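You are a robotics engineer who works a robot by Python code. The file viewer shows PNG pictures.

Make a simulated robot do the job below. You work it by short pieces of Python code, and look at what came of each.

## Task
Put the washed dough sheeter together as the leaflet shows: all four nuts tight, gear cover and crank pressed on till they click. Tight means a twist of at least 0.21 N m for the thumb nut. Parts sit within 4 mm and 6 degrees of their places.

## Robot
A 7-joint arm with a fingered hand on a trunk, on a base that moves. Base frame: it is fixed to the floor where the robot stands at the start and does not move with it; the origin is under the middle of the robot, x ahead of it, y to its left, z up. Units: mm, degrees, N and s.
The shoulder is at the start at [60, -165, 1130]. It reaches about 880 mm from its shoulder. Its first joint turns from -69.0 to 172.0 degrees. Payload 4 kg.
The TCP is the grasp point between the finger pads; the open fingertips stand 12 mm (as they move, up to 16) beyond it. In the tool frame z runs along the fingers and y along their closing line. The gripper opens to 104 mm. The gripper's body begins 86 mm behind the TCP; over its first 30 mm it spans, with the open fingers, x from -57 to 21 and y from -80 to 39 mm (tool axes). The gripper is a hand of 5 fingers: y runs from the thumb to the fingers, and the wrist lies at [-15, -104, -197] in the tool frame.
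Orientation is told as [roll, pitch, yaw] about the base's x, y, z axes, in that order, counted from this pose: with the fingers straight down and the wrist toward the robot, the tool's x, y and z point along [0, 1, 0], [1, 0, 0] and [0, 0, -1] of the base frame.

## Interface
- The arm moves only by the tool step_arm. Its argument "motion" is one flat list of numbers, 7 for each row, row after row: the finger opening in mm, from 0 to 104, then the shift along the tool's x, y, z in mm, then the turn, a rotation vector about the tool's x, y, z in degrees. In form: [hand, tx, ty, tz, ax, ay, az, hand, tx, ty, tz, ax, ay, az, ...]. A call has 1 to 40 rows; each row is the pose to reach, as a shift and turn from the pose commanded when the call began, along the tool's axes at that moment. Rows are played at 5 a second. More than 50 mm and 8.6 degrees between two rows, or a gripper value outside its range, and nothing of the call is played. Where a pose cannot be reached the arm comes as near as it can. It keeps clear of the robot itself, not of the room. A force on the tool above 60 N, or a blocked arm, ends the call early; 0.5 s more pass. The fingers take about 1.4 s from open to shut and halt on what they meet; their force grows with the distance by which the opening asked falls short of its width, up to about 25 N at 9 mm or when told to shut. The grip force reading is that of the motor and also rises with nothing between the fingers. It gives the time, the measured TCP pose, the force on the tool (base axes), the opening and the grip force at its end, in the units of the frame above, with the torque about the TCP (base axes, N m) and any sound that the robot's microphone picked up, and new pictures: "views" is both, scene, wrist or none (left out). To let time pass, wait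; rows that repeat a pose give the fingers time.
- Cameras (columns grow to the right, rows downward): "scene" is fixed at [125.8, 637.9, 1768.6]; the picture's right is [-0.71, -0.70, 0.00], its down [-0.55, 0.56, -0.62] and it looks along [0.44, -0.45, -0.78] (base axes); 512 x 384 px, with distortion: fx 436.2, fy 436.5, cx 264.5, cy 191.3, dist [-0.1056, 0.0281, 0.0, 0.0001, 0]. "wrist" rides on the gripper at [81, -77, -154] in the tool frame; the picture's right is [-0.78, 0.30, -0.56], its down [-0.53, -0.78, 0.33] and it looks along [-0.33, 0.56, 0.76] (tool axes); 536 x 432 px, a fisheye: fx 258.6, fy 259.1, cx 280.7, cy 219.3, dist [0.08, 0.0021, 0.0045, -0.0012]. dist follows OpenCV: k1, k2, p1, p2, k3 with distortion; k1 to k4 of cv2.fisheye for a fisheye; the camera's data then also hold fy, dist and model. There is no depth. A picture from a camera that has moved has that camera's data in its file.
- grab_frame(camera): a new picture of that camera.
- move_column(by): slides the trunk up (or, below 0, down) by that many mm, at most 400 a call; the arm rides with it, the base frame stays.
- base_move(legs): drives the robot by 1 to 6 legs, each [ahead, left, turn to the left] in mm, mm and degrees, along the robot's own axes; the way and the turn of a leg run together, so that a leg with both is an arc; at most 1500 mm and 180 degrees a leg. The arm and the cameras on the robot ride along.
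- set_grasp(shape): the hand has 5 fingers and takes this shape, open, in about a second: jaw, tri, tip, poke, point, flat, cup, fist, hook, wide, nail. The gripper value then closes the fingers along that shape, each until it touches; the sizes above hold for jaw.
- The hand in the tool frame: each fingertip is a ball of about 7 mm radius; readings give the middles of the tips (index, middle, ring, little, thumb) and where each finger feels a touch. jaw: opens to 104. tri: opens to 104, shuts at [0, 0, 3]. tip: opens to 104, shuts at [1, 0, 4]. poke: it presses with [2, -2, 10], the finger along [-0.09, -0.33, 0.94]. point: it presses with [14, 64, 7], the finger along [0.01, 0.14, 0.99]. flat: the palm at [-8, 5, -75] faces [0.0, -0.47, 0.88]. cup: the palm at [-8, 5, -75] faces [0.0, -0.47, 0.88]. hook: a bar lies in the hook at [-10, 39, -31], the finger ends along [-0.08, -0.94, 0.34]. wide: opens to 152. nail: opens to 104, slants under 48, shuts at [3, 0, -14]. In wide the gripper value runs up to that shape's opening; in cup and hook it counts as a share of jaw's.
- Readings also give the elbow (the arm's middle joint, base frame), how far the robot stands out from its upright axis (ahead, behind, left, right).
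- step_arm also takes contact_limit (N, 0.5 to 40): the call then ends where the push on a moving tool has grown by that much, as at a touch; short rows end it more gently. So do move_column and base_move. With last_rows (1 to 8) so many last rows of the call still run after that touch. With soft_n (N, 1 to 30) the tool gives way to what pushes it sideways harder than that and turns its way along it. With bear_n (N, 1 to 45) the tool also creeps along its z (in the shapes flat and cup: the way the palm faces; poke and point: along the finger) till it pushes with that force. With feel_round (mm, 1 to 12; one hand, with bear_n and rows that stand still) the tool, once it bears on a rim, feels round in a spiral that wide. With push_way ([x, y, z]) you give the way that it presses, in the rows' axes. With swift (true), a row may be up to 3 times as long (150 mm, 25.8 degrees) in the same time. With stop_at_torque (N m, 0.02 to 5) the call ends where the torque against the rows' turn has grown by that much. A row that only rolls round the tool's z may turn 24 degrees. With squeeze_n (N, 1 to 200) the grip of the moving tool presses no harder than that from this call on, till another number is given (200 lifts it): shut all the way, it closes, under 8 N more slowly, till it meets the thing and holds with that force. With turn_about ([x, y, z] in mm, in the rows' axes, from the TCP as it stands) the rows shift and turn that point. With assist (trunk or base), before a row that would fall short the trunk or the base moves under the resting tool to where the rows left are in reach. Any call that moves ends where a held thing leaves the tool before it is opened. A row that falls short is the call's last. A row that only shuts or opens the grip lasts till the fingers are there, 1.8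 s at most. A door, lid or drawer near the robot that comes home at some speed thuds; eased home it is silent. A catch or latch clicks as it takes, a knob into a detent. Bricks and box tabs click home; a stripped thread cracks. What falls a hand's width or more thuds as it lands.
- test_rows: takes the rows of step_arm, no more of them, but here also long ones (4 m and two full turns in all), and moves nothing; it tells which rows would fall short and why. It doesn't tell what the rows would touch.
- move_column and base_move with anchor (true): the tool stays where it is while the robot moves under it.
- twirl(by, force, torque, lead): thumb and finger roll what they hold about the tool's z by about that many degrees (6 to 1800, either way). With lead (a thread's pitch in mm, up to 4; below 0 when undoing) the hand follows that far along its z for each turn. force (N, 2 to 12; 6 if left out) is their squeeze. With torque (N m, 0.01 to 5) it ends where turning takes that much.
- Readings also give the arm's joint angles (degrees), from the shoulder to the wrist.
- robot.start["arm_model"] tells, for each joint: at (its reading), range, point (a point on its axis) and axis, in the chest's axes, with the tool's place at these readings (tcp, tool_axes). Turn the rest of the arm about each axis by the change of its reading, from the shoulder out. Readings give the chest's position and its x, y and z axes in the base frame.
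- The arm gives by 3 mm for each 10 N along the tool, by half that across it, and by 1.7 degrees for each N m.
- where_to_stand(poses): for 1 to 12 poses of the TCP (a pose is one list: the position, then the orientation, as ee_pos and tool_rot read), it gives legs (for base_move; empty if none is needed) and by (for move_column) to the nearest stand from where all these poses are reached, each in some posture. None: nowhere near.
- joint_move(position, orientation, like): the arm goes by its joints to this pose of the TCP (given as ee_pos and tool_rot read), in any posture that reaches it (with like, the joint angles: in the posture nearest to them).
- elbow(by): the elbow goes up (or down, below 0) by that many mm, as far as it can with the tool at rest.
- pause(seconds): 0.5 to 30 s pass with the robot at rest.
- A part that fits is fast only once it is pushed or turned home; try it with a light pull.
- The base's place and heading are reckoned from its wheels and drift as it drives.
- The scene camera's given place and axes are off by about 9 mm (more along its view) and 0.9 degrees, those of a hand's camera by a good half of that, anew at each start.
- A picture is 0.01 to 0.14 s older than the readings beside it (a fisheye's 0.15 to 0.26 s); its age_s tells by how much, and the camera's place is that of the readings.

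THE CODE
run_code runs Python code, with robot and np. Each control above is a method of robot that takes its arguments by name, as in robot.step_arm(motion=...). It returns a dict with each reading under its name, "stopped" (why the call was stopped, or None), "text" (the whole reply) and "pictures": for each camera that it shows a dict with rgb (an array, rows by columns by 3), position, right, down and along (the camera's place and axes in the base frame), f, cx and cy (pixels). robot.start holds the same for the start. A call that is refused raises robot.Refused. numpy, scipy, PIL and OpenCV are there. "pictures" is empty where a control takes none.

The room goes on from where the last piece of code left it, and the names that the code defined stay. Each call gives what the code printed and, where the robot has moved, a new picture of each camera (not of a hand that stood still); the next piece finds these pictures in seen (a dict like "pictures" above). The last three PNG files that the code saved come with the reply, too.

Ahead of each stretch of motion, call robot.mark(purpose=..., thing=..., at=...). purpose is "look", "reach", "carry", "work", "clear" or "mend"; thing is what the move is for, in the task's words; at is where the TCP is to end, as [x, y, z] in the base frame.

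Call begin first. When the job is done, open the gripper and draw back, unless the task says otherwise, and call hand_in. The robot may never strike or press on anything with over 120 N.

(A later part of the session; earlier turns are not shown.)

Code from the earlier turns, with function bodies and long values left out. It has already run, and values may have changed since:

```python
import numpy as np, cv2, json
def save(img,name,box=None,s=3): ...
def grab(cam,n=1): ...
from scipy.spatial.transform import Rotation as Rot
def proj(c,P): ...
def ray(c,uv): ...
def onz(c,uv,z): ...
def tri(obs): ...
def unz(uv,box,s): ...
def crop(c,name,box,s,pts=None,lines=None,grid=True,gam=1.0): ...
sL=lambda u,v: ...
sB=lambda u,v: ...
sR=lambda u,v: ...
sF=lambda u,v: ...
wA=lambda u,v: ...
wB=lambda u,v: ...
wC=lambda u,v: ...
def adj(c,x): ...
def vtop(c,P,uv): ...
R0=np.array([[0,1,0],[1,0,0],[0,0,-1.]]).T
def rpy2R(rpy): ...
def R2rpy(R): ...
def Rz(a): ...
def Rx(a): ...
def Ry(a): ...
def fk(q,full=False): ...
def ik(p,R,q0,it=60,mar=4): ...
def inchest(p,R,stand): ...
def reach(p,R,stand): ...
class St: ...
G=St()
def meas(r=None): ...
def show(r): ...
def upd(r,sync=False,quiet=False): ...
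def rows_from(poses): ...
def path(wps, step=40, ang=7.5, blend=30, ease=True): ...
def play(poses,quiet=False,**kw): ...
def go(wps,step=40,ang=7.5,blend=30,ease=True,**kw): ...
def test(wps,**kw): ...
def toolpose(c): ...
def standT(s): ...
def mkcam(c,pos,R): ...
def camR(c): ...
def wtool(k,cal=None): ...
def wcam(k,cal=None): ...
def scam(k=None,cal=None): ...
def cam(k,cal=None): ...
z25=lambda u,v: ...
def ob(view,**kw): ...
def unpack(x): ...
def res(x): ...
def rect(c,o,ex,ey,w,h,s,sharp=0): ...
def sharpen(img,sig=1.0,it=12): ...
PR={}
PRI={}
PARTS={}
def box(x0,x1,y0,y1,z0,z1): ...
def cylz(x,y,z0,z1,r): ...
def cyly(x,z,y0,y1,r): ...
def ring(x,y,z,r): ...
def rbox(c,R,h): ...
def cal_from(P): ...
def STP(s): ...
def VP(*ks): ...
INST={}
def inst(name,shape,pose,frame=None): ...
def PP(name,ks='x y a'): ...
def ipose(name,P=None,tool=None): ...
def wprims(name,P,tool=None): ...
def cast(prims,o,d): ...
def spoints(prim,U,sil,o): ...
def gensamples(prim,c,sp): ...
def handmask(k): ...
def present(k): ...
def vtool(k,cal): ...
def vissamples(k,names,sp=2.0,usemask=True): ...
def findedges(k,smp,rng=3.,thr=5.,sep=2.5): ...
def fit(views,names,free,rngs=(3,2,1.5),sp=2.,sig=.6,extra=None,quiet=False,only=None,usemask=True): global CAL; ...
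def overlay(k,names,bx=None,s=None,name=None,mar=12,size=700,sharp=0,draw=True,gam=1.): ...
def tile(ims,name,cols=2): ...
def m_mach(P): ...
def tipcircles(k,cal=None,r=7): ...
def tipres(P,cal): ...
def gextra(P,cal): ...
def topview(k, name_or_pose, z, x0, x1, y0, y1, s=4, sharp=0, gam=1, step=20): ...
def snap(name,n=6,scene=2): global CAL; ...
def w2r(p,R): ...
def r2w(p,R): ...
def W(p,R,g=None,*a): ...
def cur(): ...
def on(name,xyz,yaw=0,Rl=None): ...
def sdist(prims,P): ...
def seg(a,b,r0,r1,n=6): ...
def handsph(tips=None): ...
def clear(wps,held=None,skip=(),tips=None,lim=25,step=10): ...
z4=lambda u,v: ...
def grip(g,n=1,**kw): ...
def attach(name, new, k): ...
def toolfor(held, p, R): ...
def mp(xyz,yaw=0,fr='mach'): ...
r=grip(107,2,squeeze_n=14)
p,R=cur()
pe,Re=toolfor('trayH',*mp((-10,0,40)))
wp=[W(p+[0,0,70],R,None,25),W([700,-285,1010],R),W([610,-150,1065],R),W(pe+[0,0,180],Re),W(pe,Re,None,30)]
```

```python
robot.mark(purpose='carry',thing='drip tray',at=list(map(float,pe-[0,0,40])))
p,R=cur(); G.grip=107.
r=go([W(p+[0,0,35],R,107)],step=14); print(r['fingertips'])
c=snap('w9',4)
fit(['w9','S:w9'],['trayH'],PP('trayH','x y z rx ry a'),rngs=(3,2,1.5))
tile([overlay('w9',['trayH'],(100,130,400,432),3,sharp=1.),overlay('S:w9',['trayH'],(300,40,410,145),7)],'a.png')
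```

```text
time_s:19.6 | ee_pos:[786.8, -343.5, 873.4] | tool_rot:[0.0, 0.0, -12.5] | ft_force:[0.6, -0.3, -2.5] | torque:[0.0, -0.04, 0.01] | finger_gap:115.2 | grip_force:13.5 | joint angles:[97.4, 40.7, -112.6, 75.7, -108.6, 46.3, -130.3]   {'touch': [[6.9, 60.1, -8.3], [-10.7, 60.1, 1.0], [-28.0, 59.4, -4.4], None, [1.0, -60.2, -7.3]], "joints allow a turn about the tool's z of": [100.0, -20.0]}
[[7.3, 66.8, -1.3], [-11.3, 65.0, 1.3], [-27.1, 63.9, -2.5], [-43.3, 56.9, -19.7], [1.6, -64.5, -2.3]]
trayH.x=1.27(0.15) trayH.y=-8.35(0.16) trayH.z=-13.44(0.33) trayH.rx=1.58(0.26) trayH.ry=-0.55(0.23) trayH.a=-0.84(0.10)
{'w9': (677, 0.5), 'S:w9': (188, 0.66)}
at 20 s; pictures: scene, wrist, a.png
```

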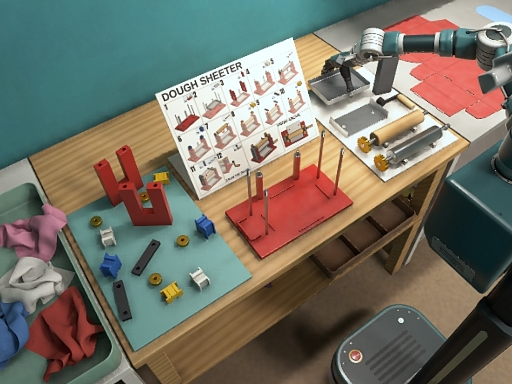

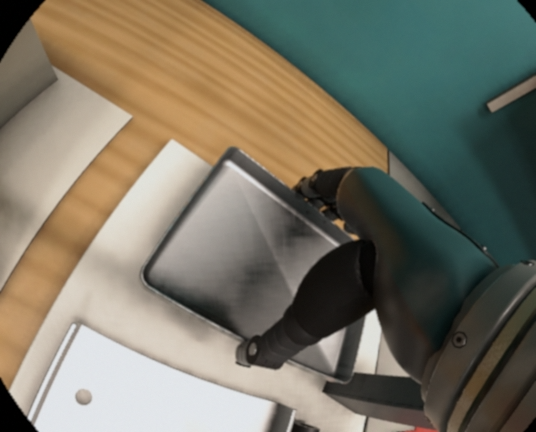

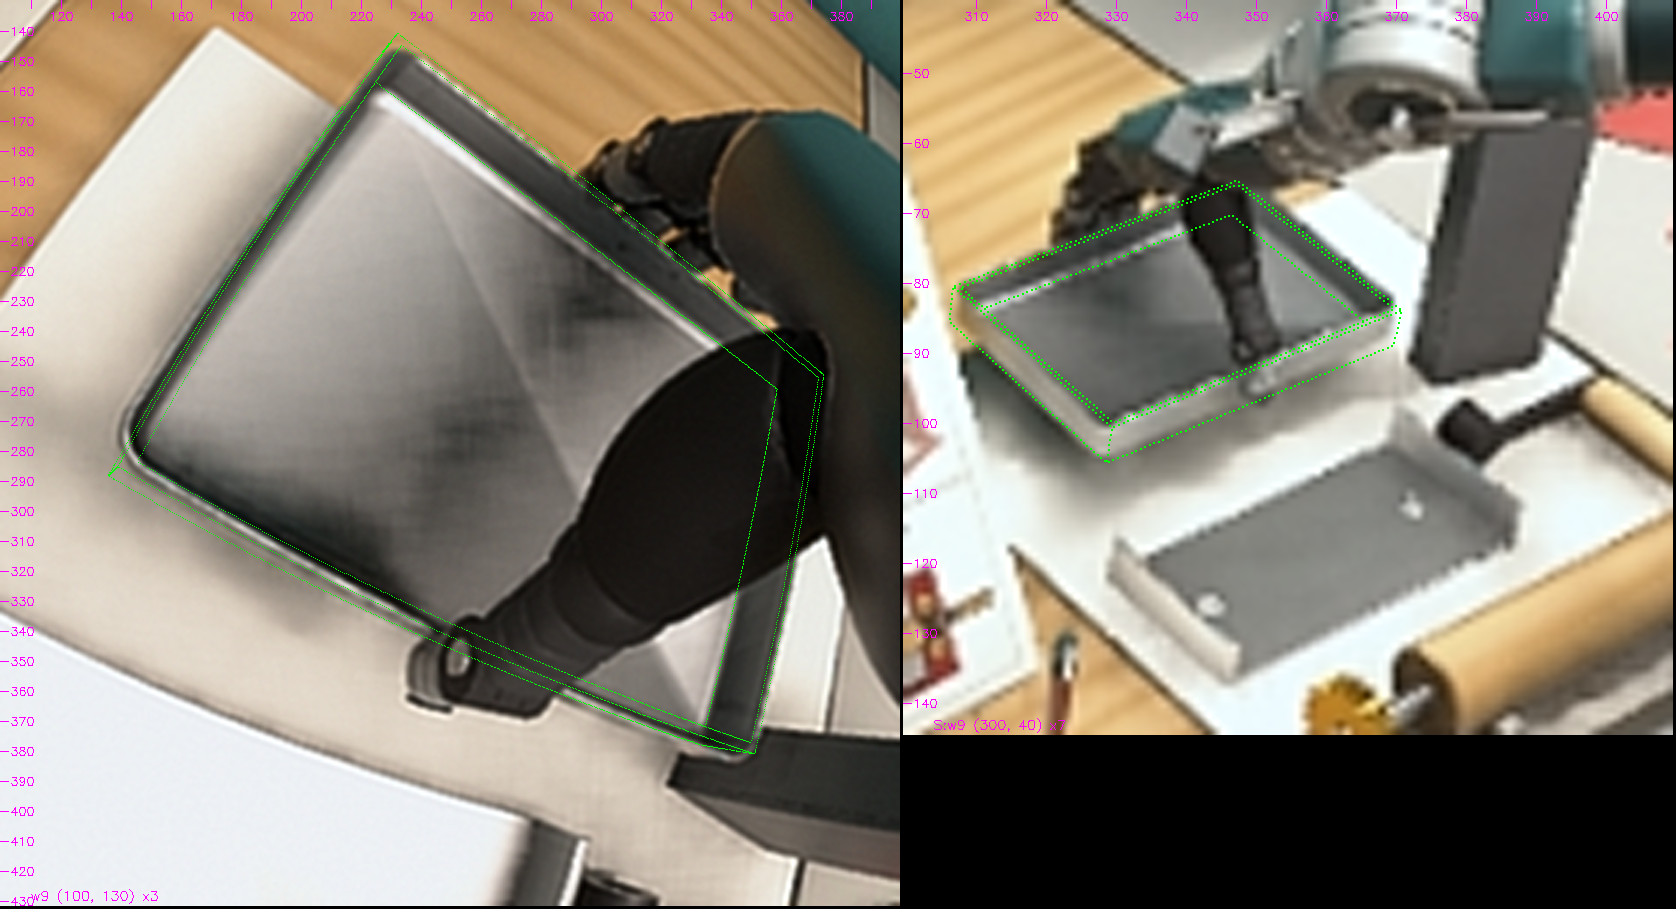

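```python
PR['trayH.rx']=PR['trayH.ry']=0
p,R=cur(); pe,Re=toolfor('trayH',*mp((-10,0,30)))
wp=[W(p+[-10,5,50],R,None,30),W([700,-285,1010],R),W([610,-150,1062],R),W(pe+[0,0,185],Re),W(pe,Re,None,30)]
clear(wp,'trayH',lim=25); r=go(wp,blend=50); print(r['fingertips'])
c=snap('w10',6)
fit(['w10'],['mach','leaf','wmat','gmat'],VP('w10'))
fit(['w10','S:w10'],['trayH'],PP('trayH','x y z rx ry a')+['tx','ty','th','tw'],rngs=(3,2,1.5))
tile([overlay('w10',['trayH','mach'],(60,100,400,432),3,sharp=1.),overlay('S:w10',['trayH','mach'],(230,130,360,260),6)],'a.png')
```

```text
clearance {'mach/fing': (14.4, '64/64'), 'mach/held': (12.0, '62/64'), 'cover/held': (21.8, '1/64')}
time_s:24.7 | ee_pos:[570.5, 102.4, 875.5] | tool_rot:[0.0, 0.3, -10.1] | ft_force:[-0.3, -0.2, -2.3] | torque:[0.03, -0.06, 0.04] | finger_gap:115.5 | grip_force:13.9 | joint angles:[87.0, -1.7, -97.5, 107.3, -129.8, 96.5, -70.7]   {'touch': [[7.8, 58.7, -6.4], [-11.3, 57.8, 2.1], [-27.1, 57.8, -3.6], None, [-0.1, -60.8, -7.2]], "joints allow a turn about the tool's z of": [270.0, -80.0]}
[[5.9, 64.9, -0.4], [-10.9, 63.0, 2.6], [-28.4, 62.4, -1.4], [-43.3, 56.9, -19.7], [0.4, -66.7, -1.8]]
v_w10_0=0.81(0.09) v_w10_1=0.78(0.03) v_w10_2=-0.43(0.15) v_w10_3=0.05(0.02) v_w10_4=0.09(0.03) v_w10_5=0.08(0.02)
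{'w10': (2263, 0.3)}
trayH.x=1.23(0.68) trayH.y=-8.28(0.73) trayH.z=-14.84(1.33) trayH.rx=1.69(0.29) trayH.ry=0.68(0.59) trayH.a=-0.75(0.12) tx=60.14(0.62) ty=85.77(0.74) th=18.22(0.49) tw=1.71(0.15)
{'w10': (809, 0.5), 'S:w10': (189, 0.42)}
at 25 s; pictures: scene, wrist, a.png
```

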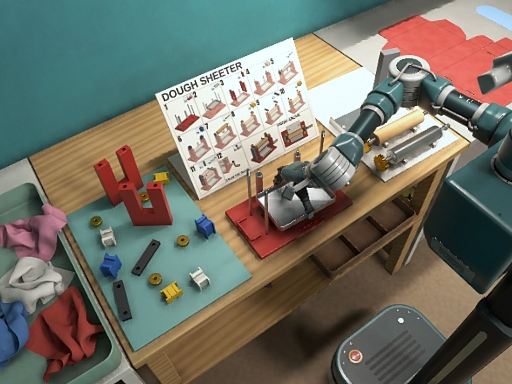

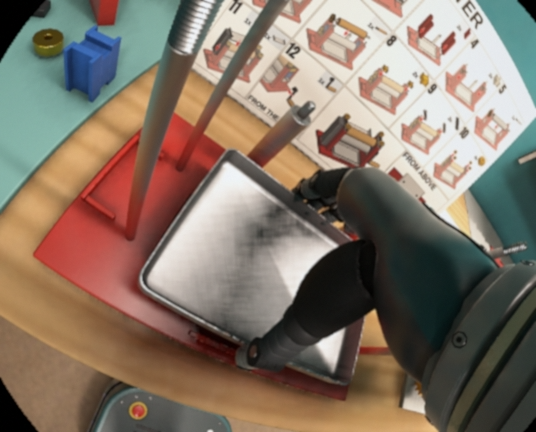

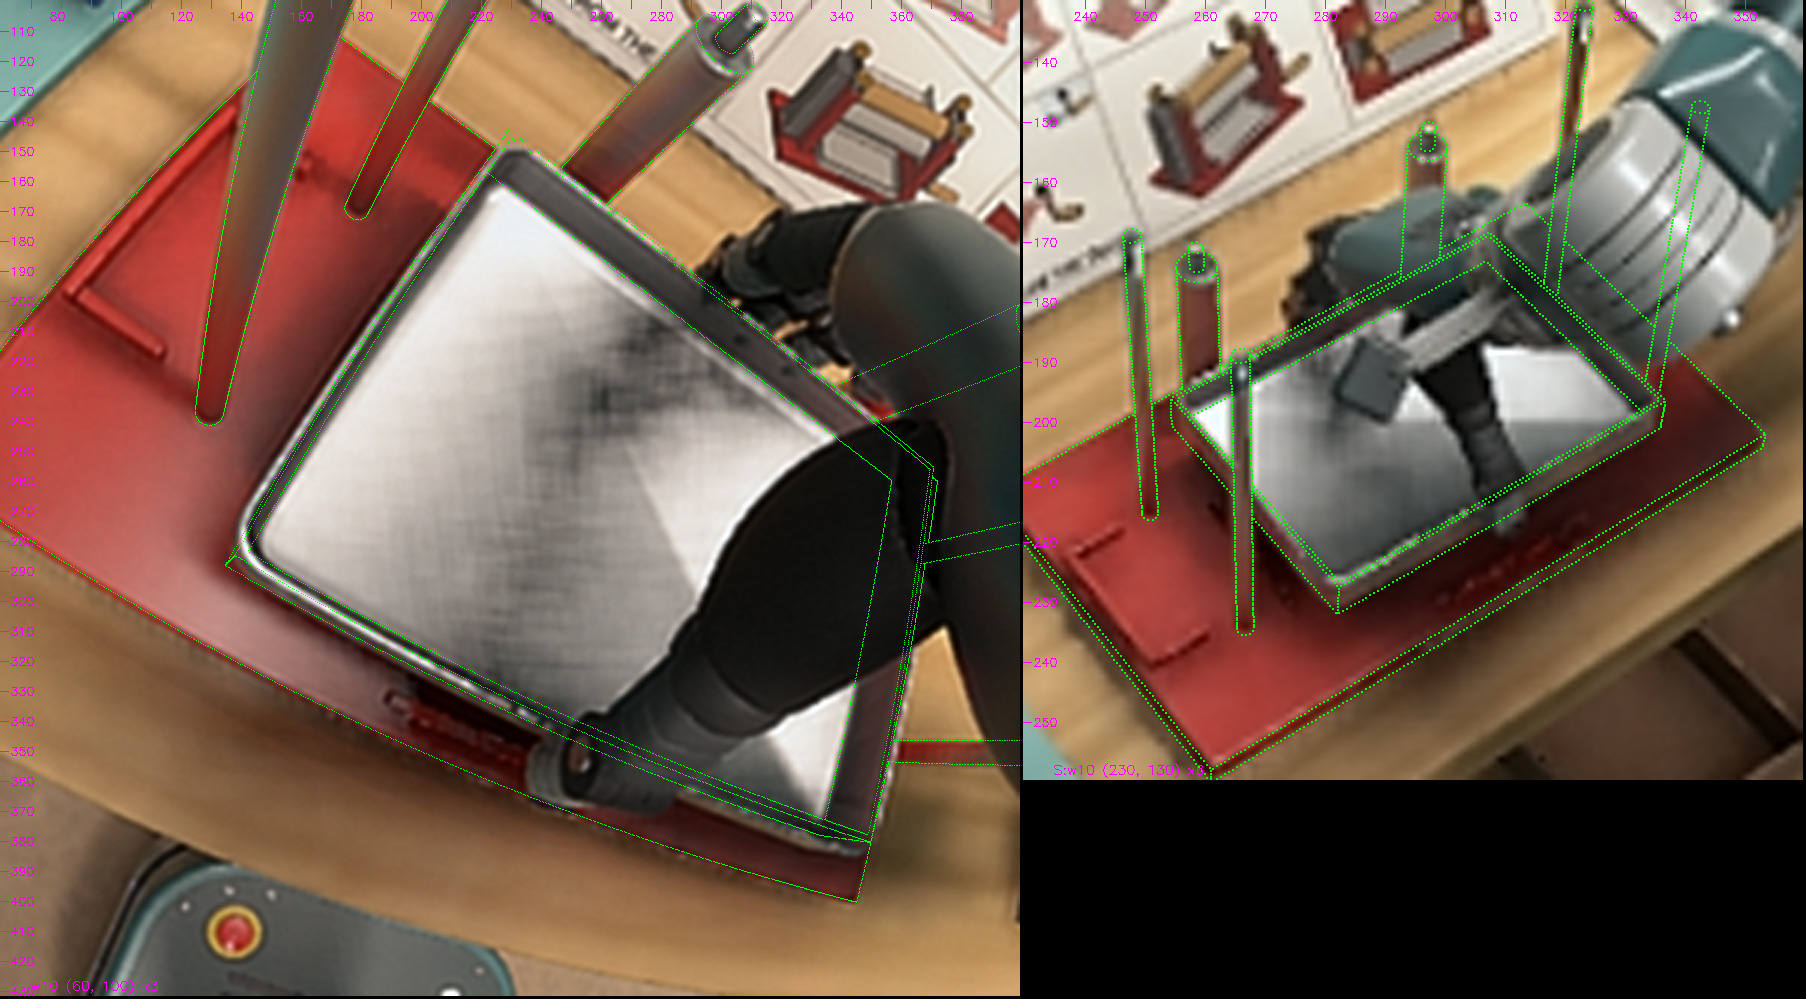

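```python
print(G.last['elbow'],G.last['chest position'])
p,R=ipose('mach'); el=(np.array(G.last['elbow'])-p)@R; tp,tR=wtool('w10'); wr=(tp+tR@[-15,-104,-197]-p)@R; print(el,wr)
P=np.array([wr+(el-wr)*t for t in np.linspace(0,1,30)])-[0,0,30]; print(np.linalg.norm(P-[-36,-110.5,178],axis=1).min())
PR.update({'tx':60,'ty':85,'th':20,'tw':2,'trayH.x':-1.3,'trayH.y':-9,'trayH.z':-12.5,'trayH.rx':0,'trayH.ry':0,'trayH.a':-.3})
PRI['trayH.x']=(-1.3,.6); PRI['trayH.z']=(-12.5,1)
fit(['w10','S:w10'],['trayH'],PP('trayH','x y z rx ry a'),rngs=(2.5,2,1.5),only=lambda k,s:s['sil'])
tile([overlay('w10',['trayH'],(120,130,390,400),4,sharp=1.)],'a.png')
q,Q=ipose('trayH',PR,wtool('w10')); print((q-p)@R,Rot.from_matrix(R.T@Q).as_euler('xyz',degrees=True))
```

```text
[495.9, -208.5, 1106.0] [128.0, -7.3, 1129.3]
[ -25.69 -310.44  275.23] [-112.9    -5.86  240.86]
64.38490770610959
trayH.x=-1.32(0.18) trayH.y=-9.00(0.15) trayH.z=-12.60(0.51) trayH.rx=4.38(0.49) trayH.ry=4.08(0.63) trayH.a=0.73(0.13)
{'w10': (301, 0.51), 'S:w10': (68, 0.21)}
[-11.62   1.7   30.63] [4.37 4.43 1.65]
at 25 s; pictures: a.png
```

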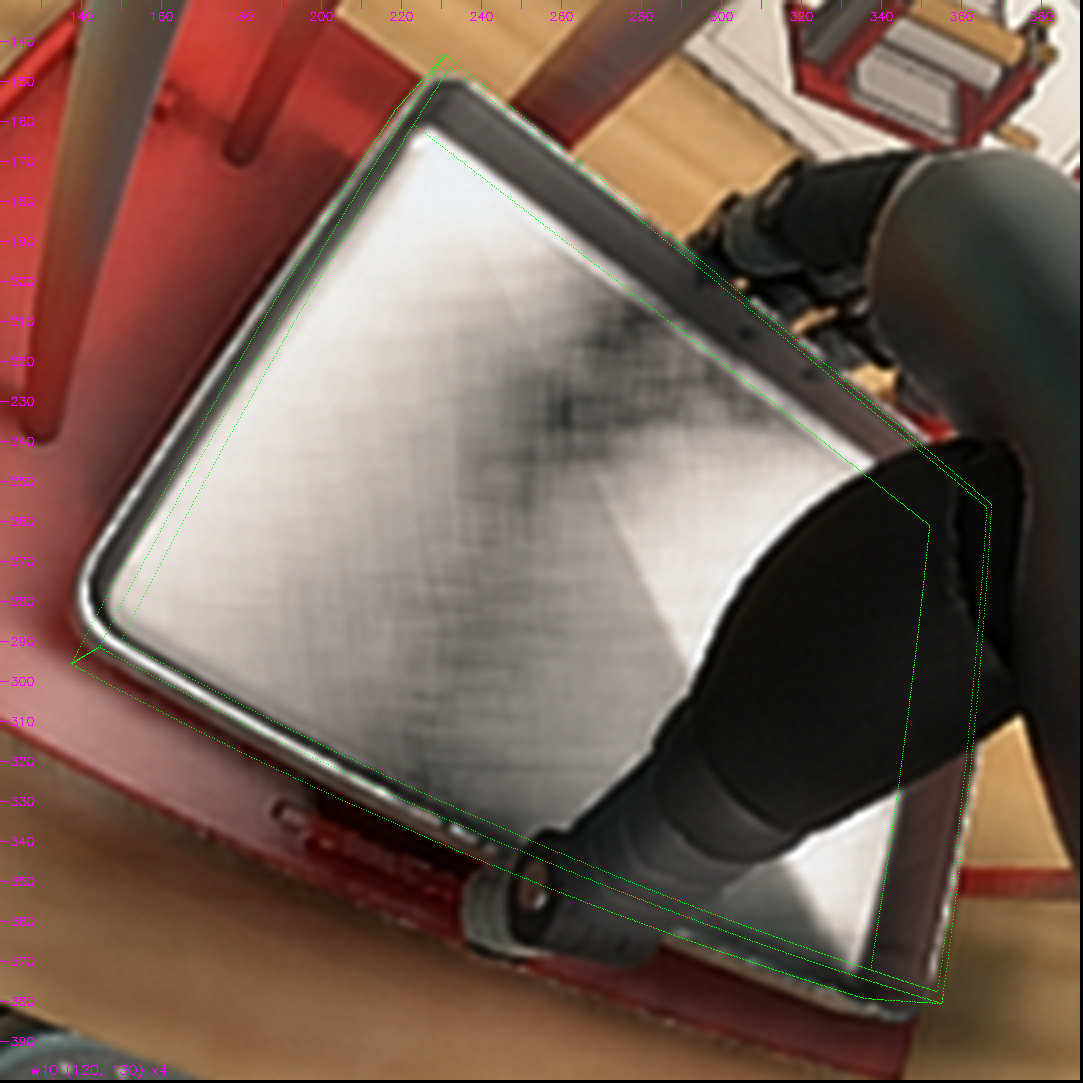

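```python
tp,tR=wtool('w10'); U=tR@R0.T
tile([topview(k,(tp,U),7.5,-80,80,-115,100,4,step=10,sharp=(1. if k=='w10' else 0)) for k in['w10','S:w10']],'a.png')
p,R=ipose('mach'); print((tp-p)@R,Rot.from_matrix(R.T@U).as_euler('xyz',degrees=True))
```

```text
[-10.37  10.72  43.22] [-0.02  0.35  0.92]
at 25 s; pictures: a.png
```

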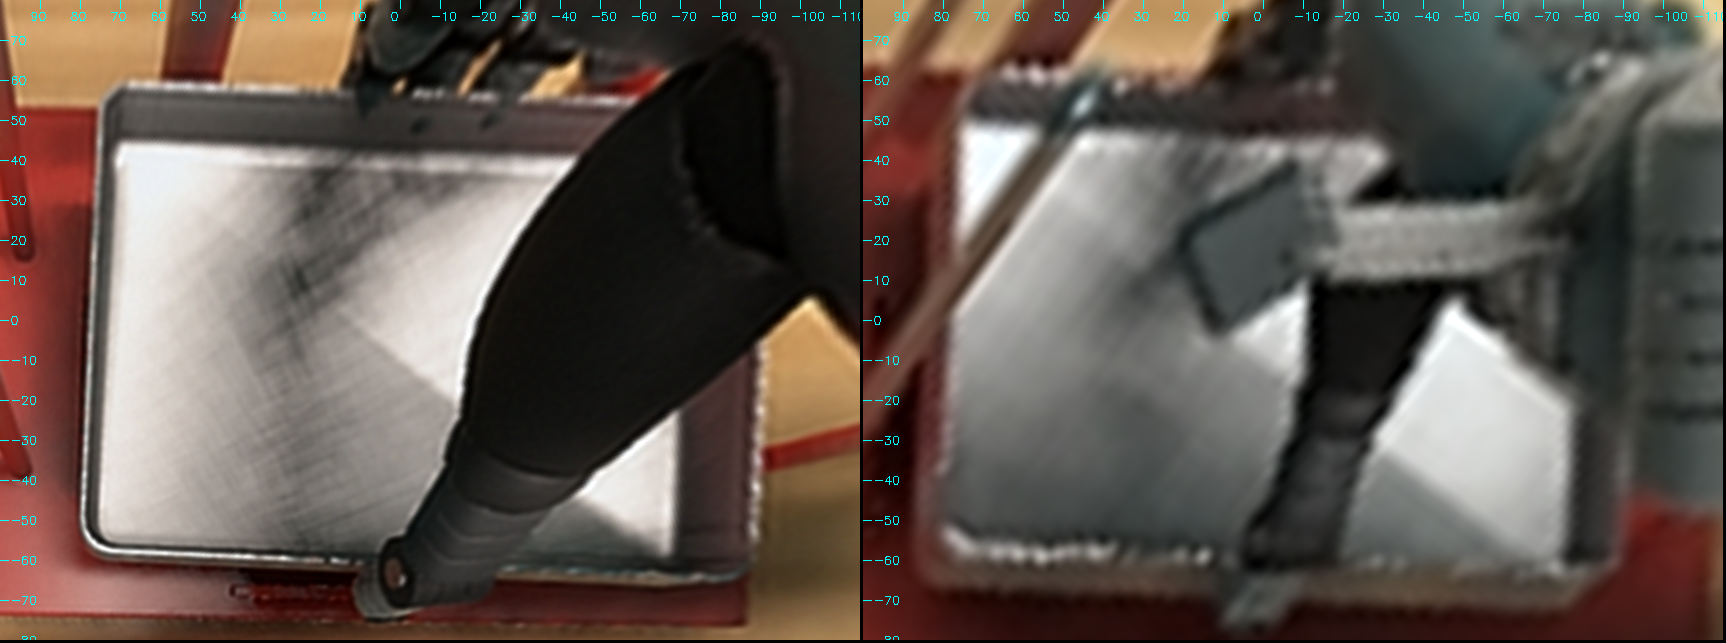

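```python
G.off=(np.zeros(3),np.eye(3))
def useview(k):
    p,R=wtool(k); pc,Rc=r2w(*G.views[k]['cmd']); G.off=(p-pc,R@Rc.T); print('offset',G.off[0],np.degrees(Rot.from_matrix(G.off[1]).as_rotvec()))
def nooff(): G.off=(np.zeros(3),np.eye(3))
def W(p,R,g=None,*a):
    p,R=w2r(np.array(p,float)-G.off[0],G.off[1].T@R); return (p,R,g,*a)
def cur():
    p,R=r2w(G.p,G.R); return p+G.off[0],G.off[1]@R
def inm(fr='mach',r=None):
    tp,tR=r2w(*meas(r)); p,R=ipose(fr); return np.r_[(tp-p)@R,Rot.from_matrix(R.T@tR@R0.T).as_euler('xyz',degrees=True)]
def setp(name,**kw):
    for k,v in kw.items(): PR[name+'.'+k]=float(v)
setp('trayH',x=-2,y=-6.7,z=-12.5,rx=0,ry=0,a=-2.2); useview('w10')
go([W(*toolfor('trayH',*mp((-10,0,10))))],step=12)
r=go([W(*toolfor('trayH',*mp((-10,0,-3))))],step=3,contact_limit=4,ease=False); print(inm())
c=snap('w11',4)
tile([topview(k,'mach',20,-95,95,-125,135,3.3,step=10,sharp=(1. if k=='w11' else 0)) for k in['w11','S:w11']],'a.png')
```

```text
offset [ 1.46  2.15 -0.22] [0.05 0.35 0.07]
time_s:25.6 | ee_pos:[570.3, 97.1, 854.7] | tool_rot:[0.1, 0.1, -8.7] | ft_force:[0.7, -0.3, -2.0] | torque:[0.02, 0.05, 0.0] | finger_gap:115.5 | grip_force:14.2 | joint angles:[85.8, -0.6, -100.1, 107.7, -132.3, 93.8, -70.9]   {'touch': [[7.2, 58.8, -6.9], [-11.2, 58.2, 2.8], [-26.5, 57.3, -3.3], None, [0.5, -60.8, -7.9]], "joints allow a turn about the tool's z of": [270.0, -80.0]}
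time_s:26.8 | ee_pos:[571.3, 98.8, 852.3] | tool_rot:[0.1, -0.1, -8.6] | ft_force:[0.7, 0.4, -0.3] | torque:[0.0, -0.12, -0.01] | finger_gap:116.1 | grip_force:13.1 | joint angles:[85.7, -0.8, -100.5, 107.4, -132.7, 93.6, -70.7] | STOP: stopped in row 3: the force on the tool changed by as much as was asked; the commanded pose now lies on the row's line, as far along as the tool got {'touch': [[6.6, 59.2, -6.8], [-10.9, 57.0, 0.4], [-27.2, 57.9, -3.1], None, [0.2, -61.7, -8.1]], "joints allow a turn about the tool's z of": [270.0, -80.0], 'stopped in row 3': "the force on the tool changed by as much as was asked; the commanded pose now lies on the row's line, as far along as the tool got"}
[-9.54  5.42 21.53  0.1  -0.1   2.3 ]
at 27 s; pictures: scene, wrist, a.png
```

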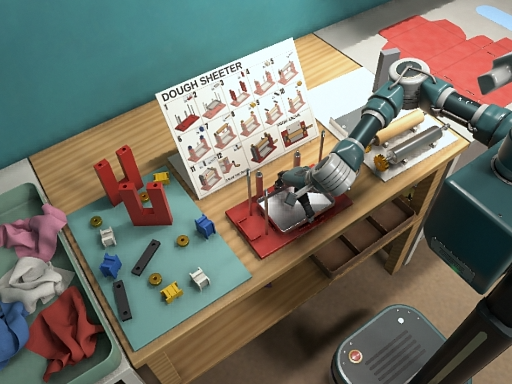

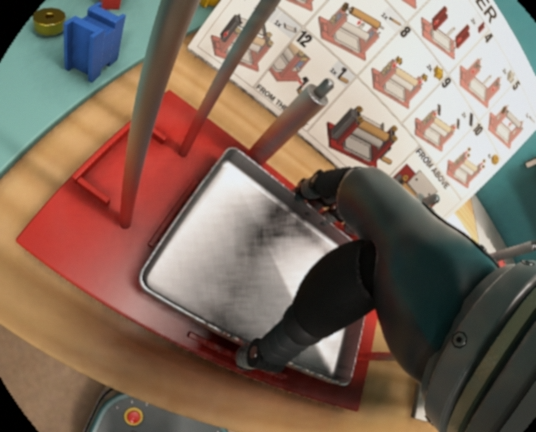

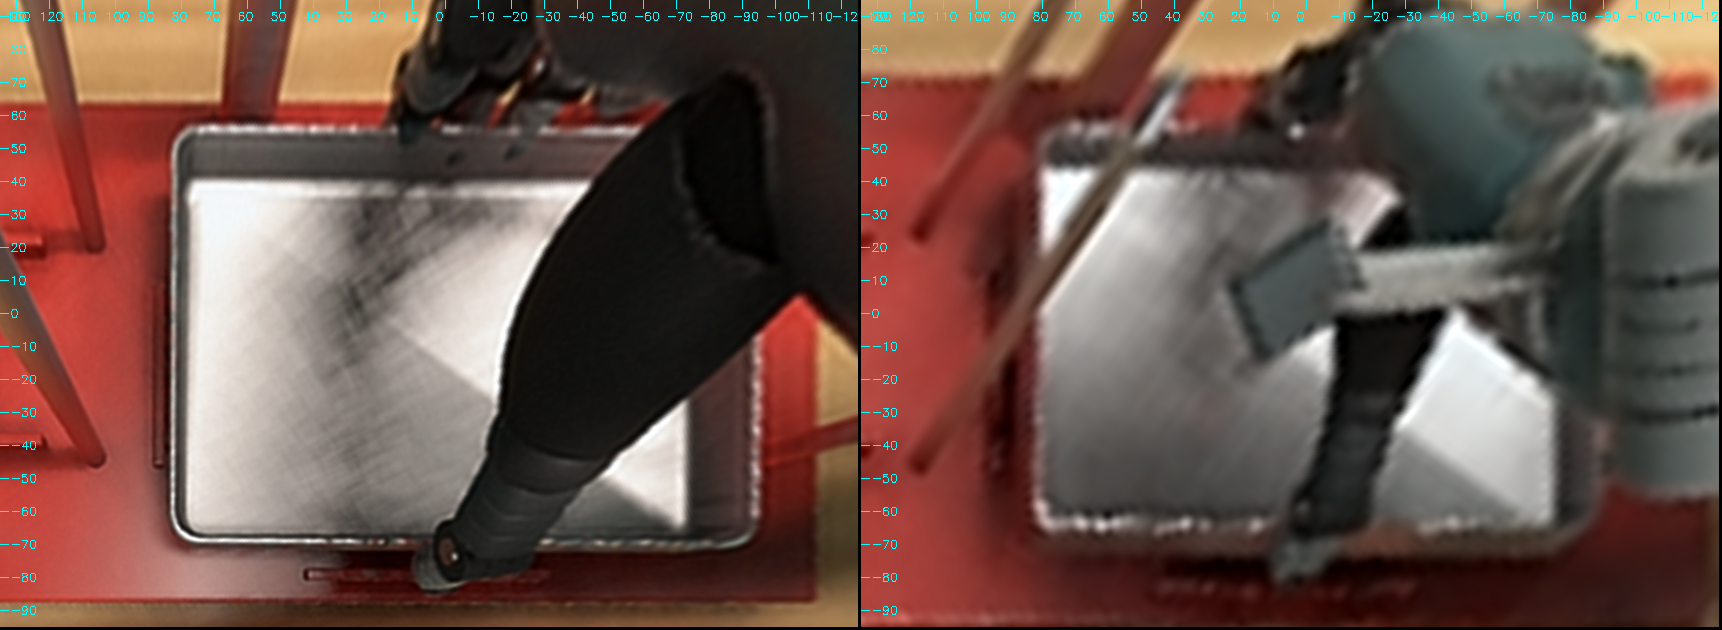

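```python
PR.update(kb=51.3,kf=-72.3,ky=87,kw=4,kh=6,kl=40,ks=30,ux=31,uy=151,uy0=126,uw=4,uh=6)
def m_ribs(P):
    o=[box(P['kb'],P['kb']+P['kw'],-P['kl'],P['kl'],0,P['kh']),box(P['kf'],P['kf']-P['kw'],-P['kl'],P['kl'],0,P['kh'])]; c=(P['kb']+P['kf'])/2
    o+=[box(c-P['ks'],c+P['ks'],s*P['ky'],s*(P['ky']+P['kw']),0,P['kh']) for s in(-1,1)]
    o+=[box(s*P['ux'],s*(P['ux']+P['uw']),P['uy0'],P['uy']+P['uw'],0,P['uh']) for s in(-1,1)]+[box(-P['ux'],P['ux'],P['uy'],P['uy']+P['uw'],0,P['uh'])]
    return o
PARTS['ribs']=m_ribs; inst('ribs','ribs',[0]*6,'mach')
G.scene0.append('ribs'); G.scene.append('ribs')
for k in G.views:
    if 'inst' in G.views[k]: G.views[k]['inst'].append('ribs')
fit(['w11'],['mach','leaf','wmat','gmat'],VP('w11'))
fit(['S','w2','w3','w10','w11'],['ribs'],'kb kf ky kw kh kl ks ux uy uy0 uw uh'.split(),rngs=(2.5,2,1.5))
tile([overlay('w11',['ribs'],(60,100,215,270),5,sharp=1.,gam=.8),overlay('w11',['ribs'],(170,310,310,400),5,sharp=1.,gam=.6),overlay('w2',['ribs'],(50,155,215,300),5,sharp=1.)],'a.png')
tp,tR=wtool('w11'); p,R=ipose('mach'); print((tp-p)@R)
```

```text
v_w11_0=2.01(0.05) v_w11_1=0.88(0.03) v_w11_2=0.04(0.10) v_w11_3=0.03(0.02) v_w11_4=-0.12(0.03) v_w11_5=0.07(0.02)
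{'w11': (2520, 0.31)}
kb=51.02(0.50) kf=-74.09(0.15) ky=87.26(0.10) kw=3.66(0.14) kh=6.76(0.97) kl=39.59(0.34) ks=28.26(0.57) ux=30.92(0.22) uy=150.21(0.20) uy0=126.73(0.49) uw=2.61(0.16) uh=7.69(0.49)
{'S': (204, 0.52), 'w2': (322, 0.65), 'w3': (80, 0.37), 'w10': (301, 0.35), 'w11': (456, 0.36)}
[-7.54  6.58 21.06]
at 27 s; pictures: a.png
```

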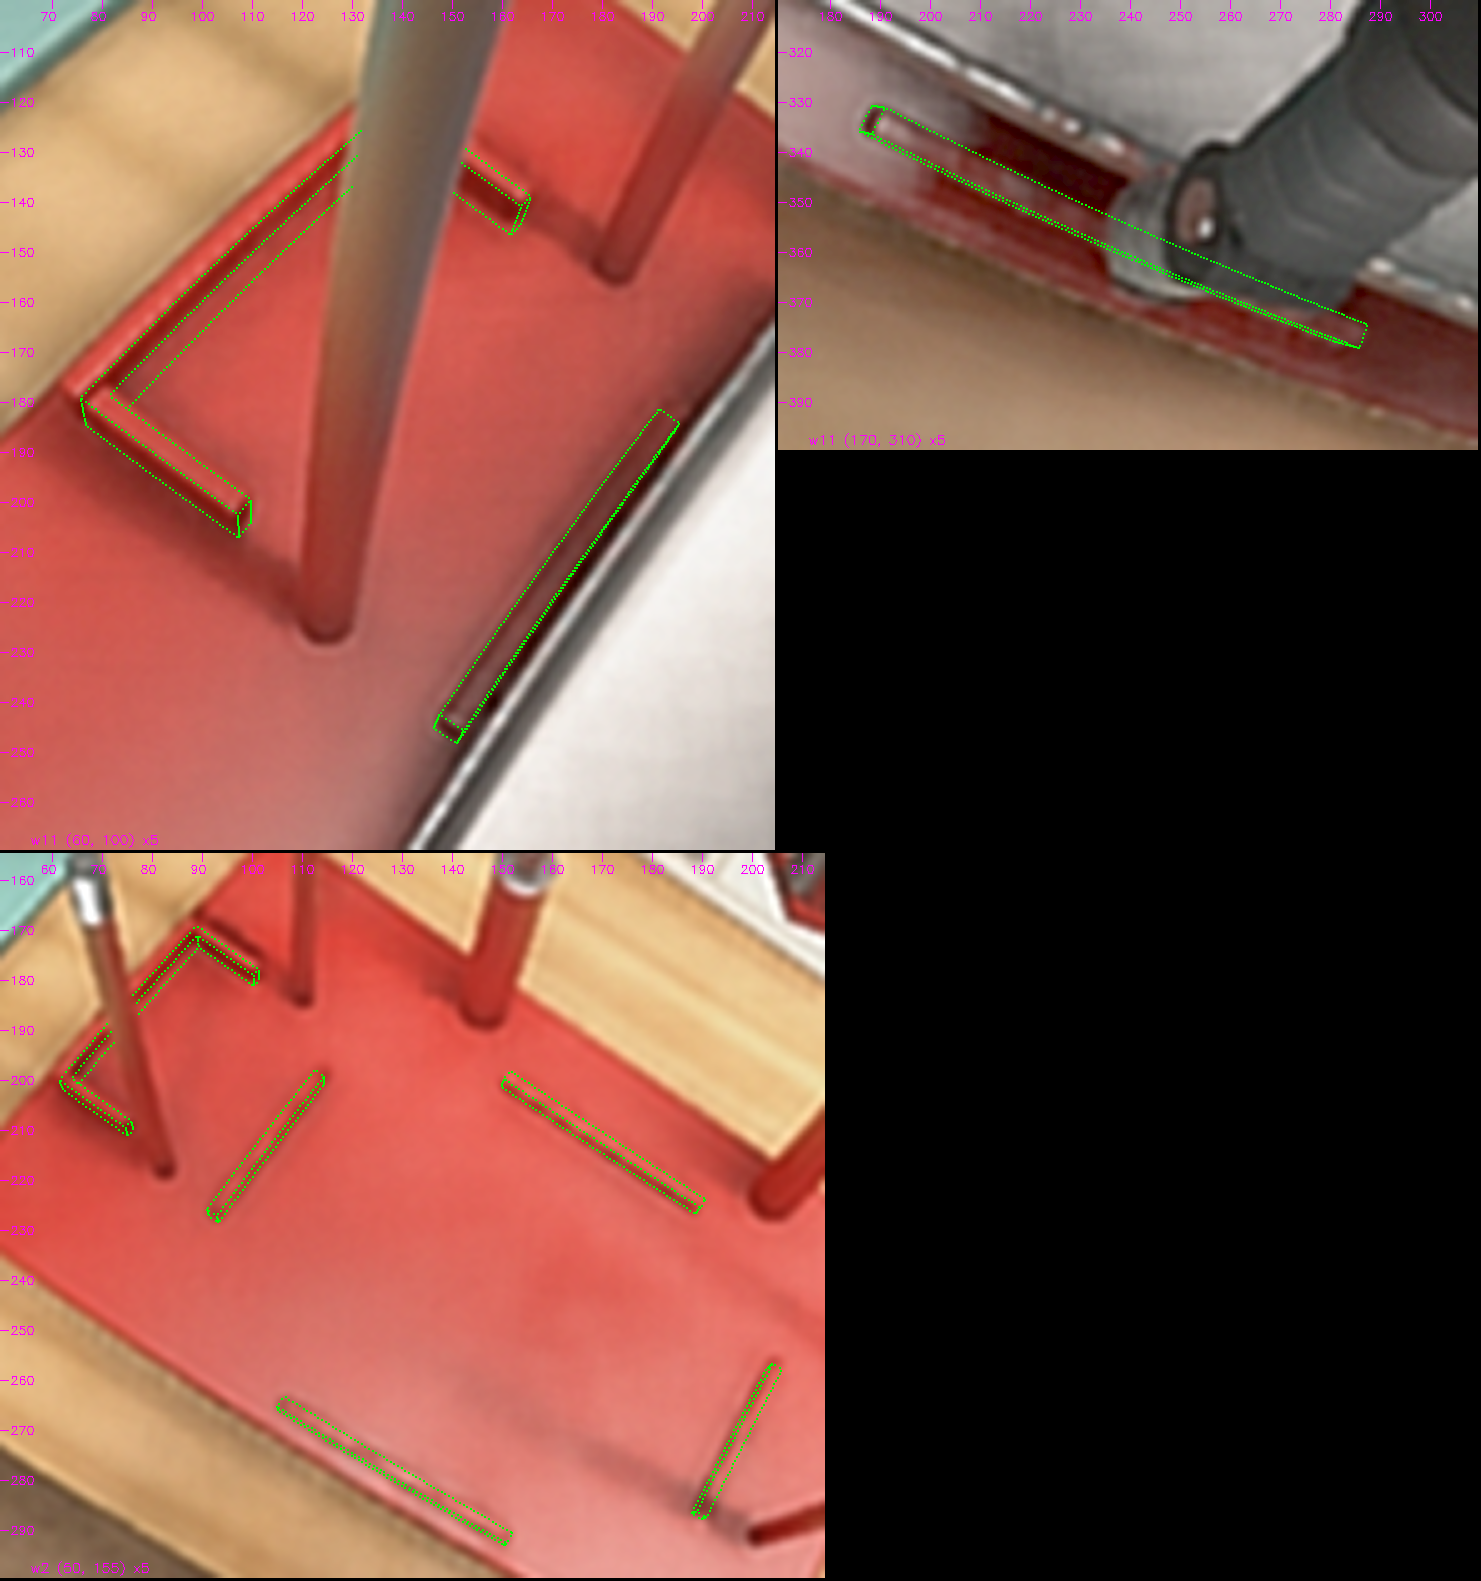

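```python
PR['uy']=153.5; useview('w11')
go([W(*toolfor('trayH',*mp((-12,0,9))))],step=3,ease=False)
r=go([W(*toolfor('trayH',*mp((-12,0,-3))))],step=3,contact_limit=4,ease=False); print(inm())
r=robot.pause(seconds=.5); upd(r)
c=snap('w12',4); fit(['w12'],['mach','leaf','wmat','gmat'],VP('w12'))
tp,tR=wtool('w12'); p,R=ipose('mach'); print((tp-p)@R)
```

```text
offset [ 2.18  0.75 -0.47] [ 0.03 -0.17  0.12]
time_s:27.4 | ee_pos:[569.2, 99.1, 853.0] | tool_rot:[-0.4, 0.1, -9.2] | ft_force:[-0.1, 0.6, -2.3] | torque:[0.05, 0.01, -0.01] | finger_gap:116.1 | grip_force:13.6 | joint angles:[85.7, -1.2, -100.3, 107.5, -132.1, 94.4, -70.2]   {'touch': [[7.0, 58.9, -6.1], [-10.9, 57.6, 1.7], [-26.8, 57.6, -3.5], None, [0.3, -60.6, -7.3]], "joints allow a turn about the tool's z of": [270.0, -80.0]}
time_s:28.5 | ee_pos:[570.0, 99.0, 849.1] | tool_rot:[-0.4, 0.1, -9.1] | ft_force:[0.7, -0.4, 0.3] | torque:[-0.04, -0.06, 0.03] | finger_gap:116.8 | grip_force:14.4 | joint angles:[85.5, -1.3, -100.7, 107.3, -132.4, 94.2, -70.1] | STOP: stopped in row 3: the force on the tool changed by as much as was asked; the commanded pose now lies on the row's line, as far along as the tool got {'touch': [[5.8, 59.4, -7.4], [-10.7, 58.3, 0.8], [-26.7, 57.0, -3.0], None, [0.4, -61.5, -8.4]], "joints allow a turn about the tool's z of": [270.0, -80.0], 'stopped in row 3': "the force on the tool changed by as much as was asked; the commanded pose now lies on the row's line, as far along as the tool got"}
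[-10.85   5.37  18.33  -0.4    0.1    1.8 ]
time_s:29.1 | ee_pos:[569.8, 99.0, 849.1] | tool_rot:[-0.4, 0.1, -9.1] | ft_force:[0.4, -0.1, -1.0] | torque:[-0.01, -0.06, 0.02] | finger_gap:116.8 | grip_force:14.0 | joint angles:[85.5, -1.3, -100.7, 107.3, -132.3, 94.1, -70.1]   {'mean force': [0.68, -0.46, -0.49], 'touch': [[6.8, 58.9, -6.9], [-11.2, 57.2, 1.2], [-26.6, 57.4, -2.9], None, [-0.2, -61.9, -8.0]]}
v_w12_0=1.88(0.07) v_w12_1=-0.10(0.04) v_w12_2=0.04(0.10) v_w12_3=0.02(0.02) v_w12_4=0.00(0.03) v_w12_5=0.02(0.02)
{'w12': (2477, 0.35)}
[-9.88  6.31 18.42]
at 29 s; pictures: scene, wrist
```

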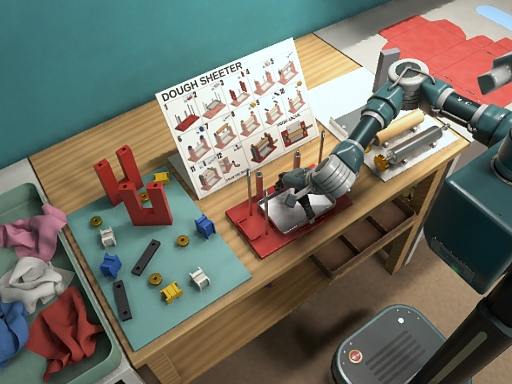

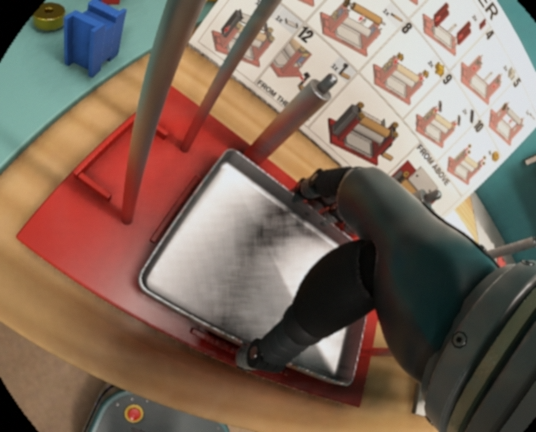

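```python
tile([topview(k,'mach',26,-95,95,-125,135,3.3,step=10,sharp=(1. if k=='w12' else 0),gam=.7) for k in['w12','S:w12']],'a.png')
tile([overlay('w12',['ribs'],(270,165,370,255),8,sharp=1.,gam=.6),crop(cam('S:w12'),None,(250,170,350,245),8,gam=.7)],'b.png')
```

```text
at 29 s; pictures: a.png, b.png
```

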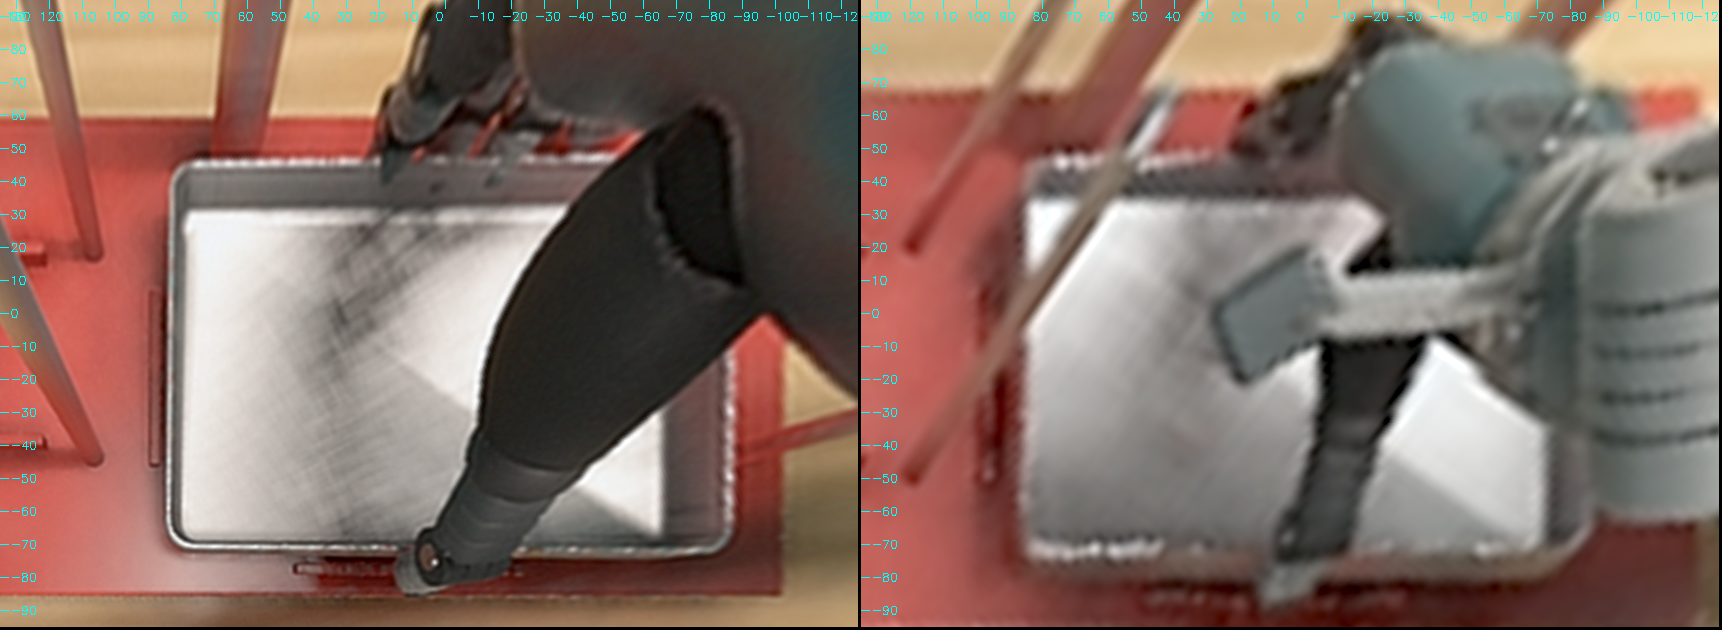

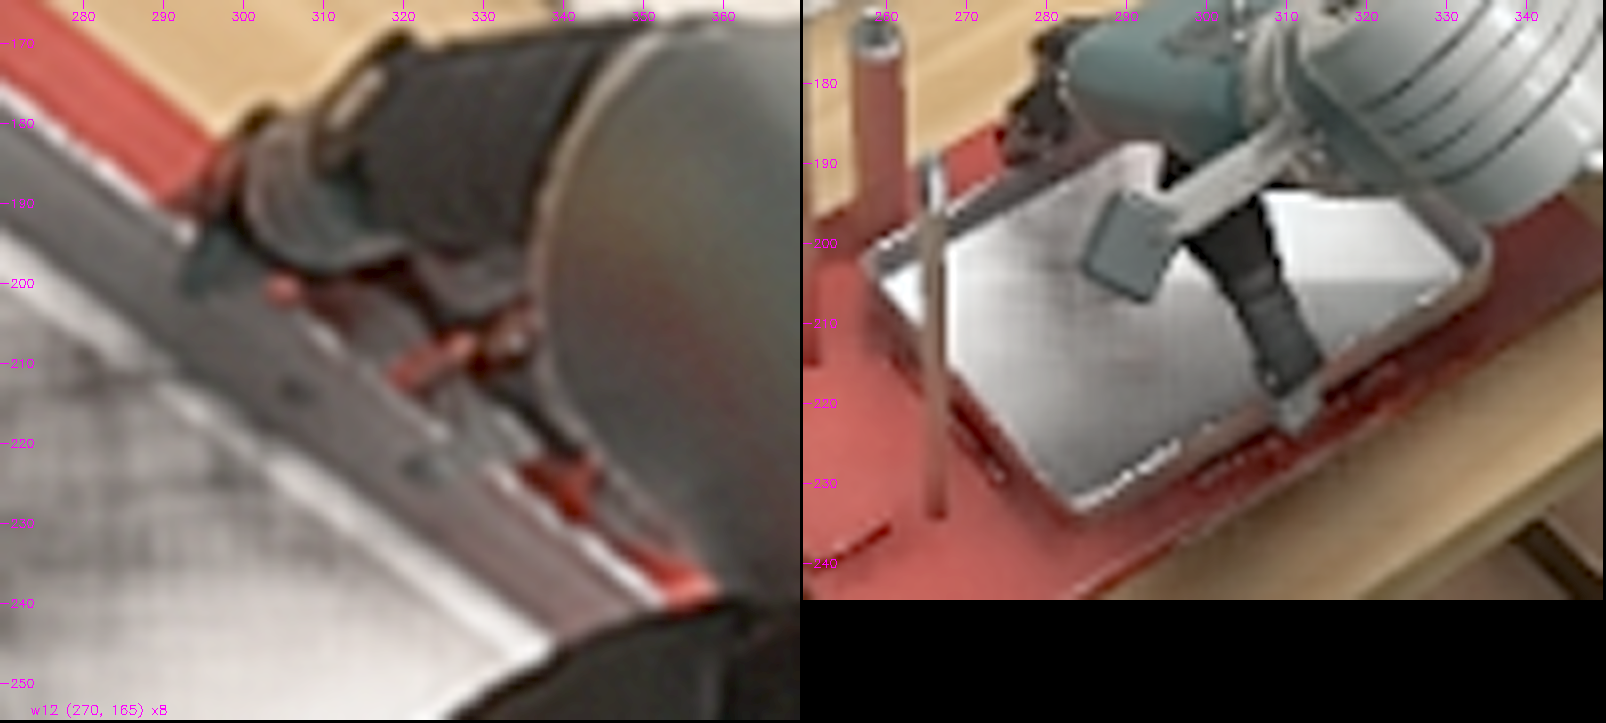

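```python
useview('w12'); p,R=cur(); mR=ipose('mach')[1]
go([W(p+mR@[.5,1.4,-.5],R)],step=3,ease=False)
robot.mark(purpose='clear',thing='drip tray',at=list(map(float,p+[0,0,220])))
r=grip(138,1)
p,R=cur()
go([W(p+[0,0,70],R,138)],step=30)
G.scene=[n for n in G.scene if n!='trayH']+['trayM']; inst('trayM','tray',[-12,0,0,0,0,0],'mach')
c=snap('w13',6); fit(['w13'],['mach','leaf','wmat','gmat'],VP('w13'))
tile([topview(k,'mach',20,-95,95,-125,135,3.3,step=10,sharp=(1. if k=='w13' else 0),gam=.7) for k in['w13','S:w13']],'a.png')
```

```text
offset [1.14 0.73 0.09] [ 0.07 -0.03  0.03]
time_s:29.6 | ee_pos:[568.4, 100.4, 849.1] | tool_rot:[-0.4, 0.2, -9.1] | ft_force:[0.1, 0.1, -2.2] | torque:[0.04, -0.02, -0.01] | finger_gap:116.8 | grip_force:13.6 | joint angles:[85.5, -1.4, -100.7, 107.0, -132.3, 94.0, -70.2]   {'touch': [[7.2, 59.2, -6.7], [-10.7, 57.8, 0.9], [-26.3, 57.0, -3.3], None, [-0.3, -62.6, -8.1]], "joints allow a turn about the tool's z of": [270.0, -80.0]}
time_s:30.9 | ee_pos:[568.6, 100.7, 849.0] | tool_rot:[-0.4, 0.2, -9.1] | ft_force:[0.5, 0.3, -0.7] | torque:[-0.04, 0.0, 0.0] | finger_gap:138.4 | grip_force:0.0 | joint angles:[85.4, -1.4, -100.8, 106.8, -132.4, 93.9, -70.3]   {'mean force': [-0.06, 0.12, -0.68], "joints allow a turn about the tool's z of": [270.0, -80.0]}
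time_s:32.2 | ee_pos:[570.9, 98.5, 919.2] | tool_rot:[-0.4, 0.2, -9.1] | ft_force:[0.8, 0.5, 0.1] | torque:[0.02, -0.03, 0.01] | finger_gap:138.4 | grip_force:0.0 | joint angles:[91.8, -0.7, -93.5, 108.7, -124.5, 97.9, -73.0]   {"joints allow a turn about the tool's z of": [310.0, -80.0]}
v_w13_0=1.28(0.08) v_w13_1=1.17(0.04) v_w13_2=-0.26(0.13) v_w13_3=0.08(0.02) v_w13_4=0.01(0.03) v_w13_5=0.04(0.02)
{'w13': (2625, 0.23)}
at 32 s; pictures: scene, wrist, a.png
```

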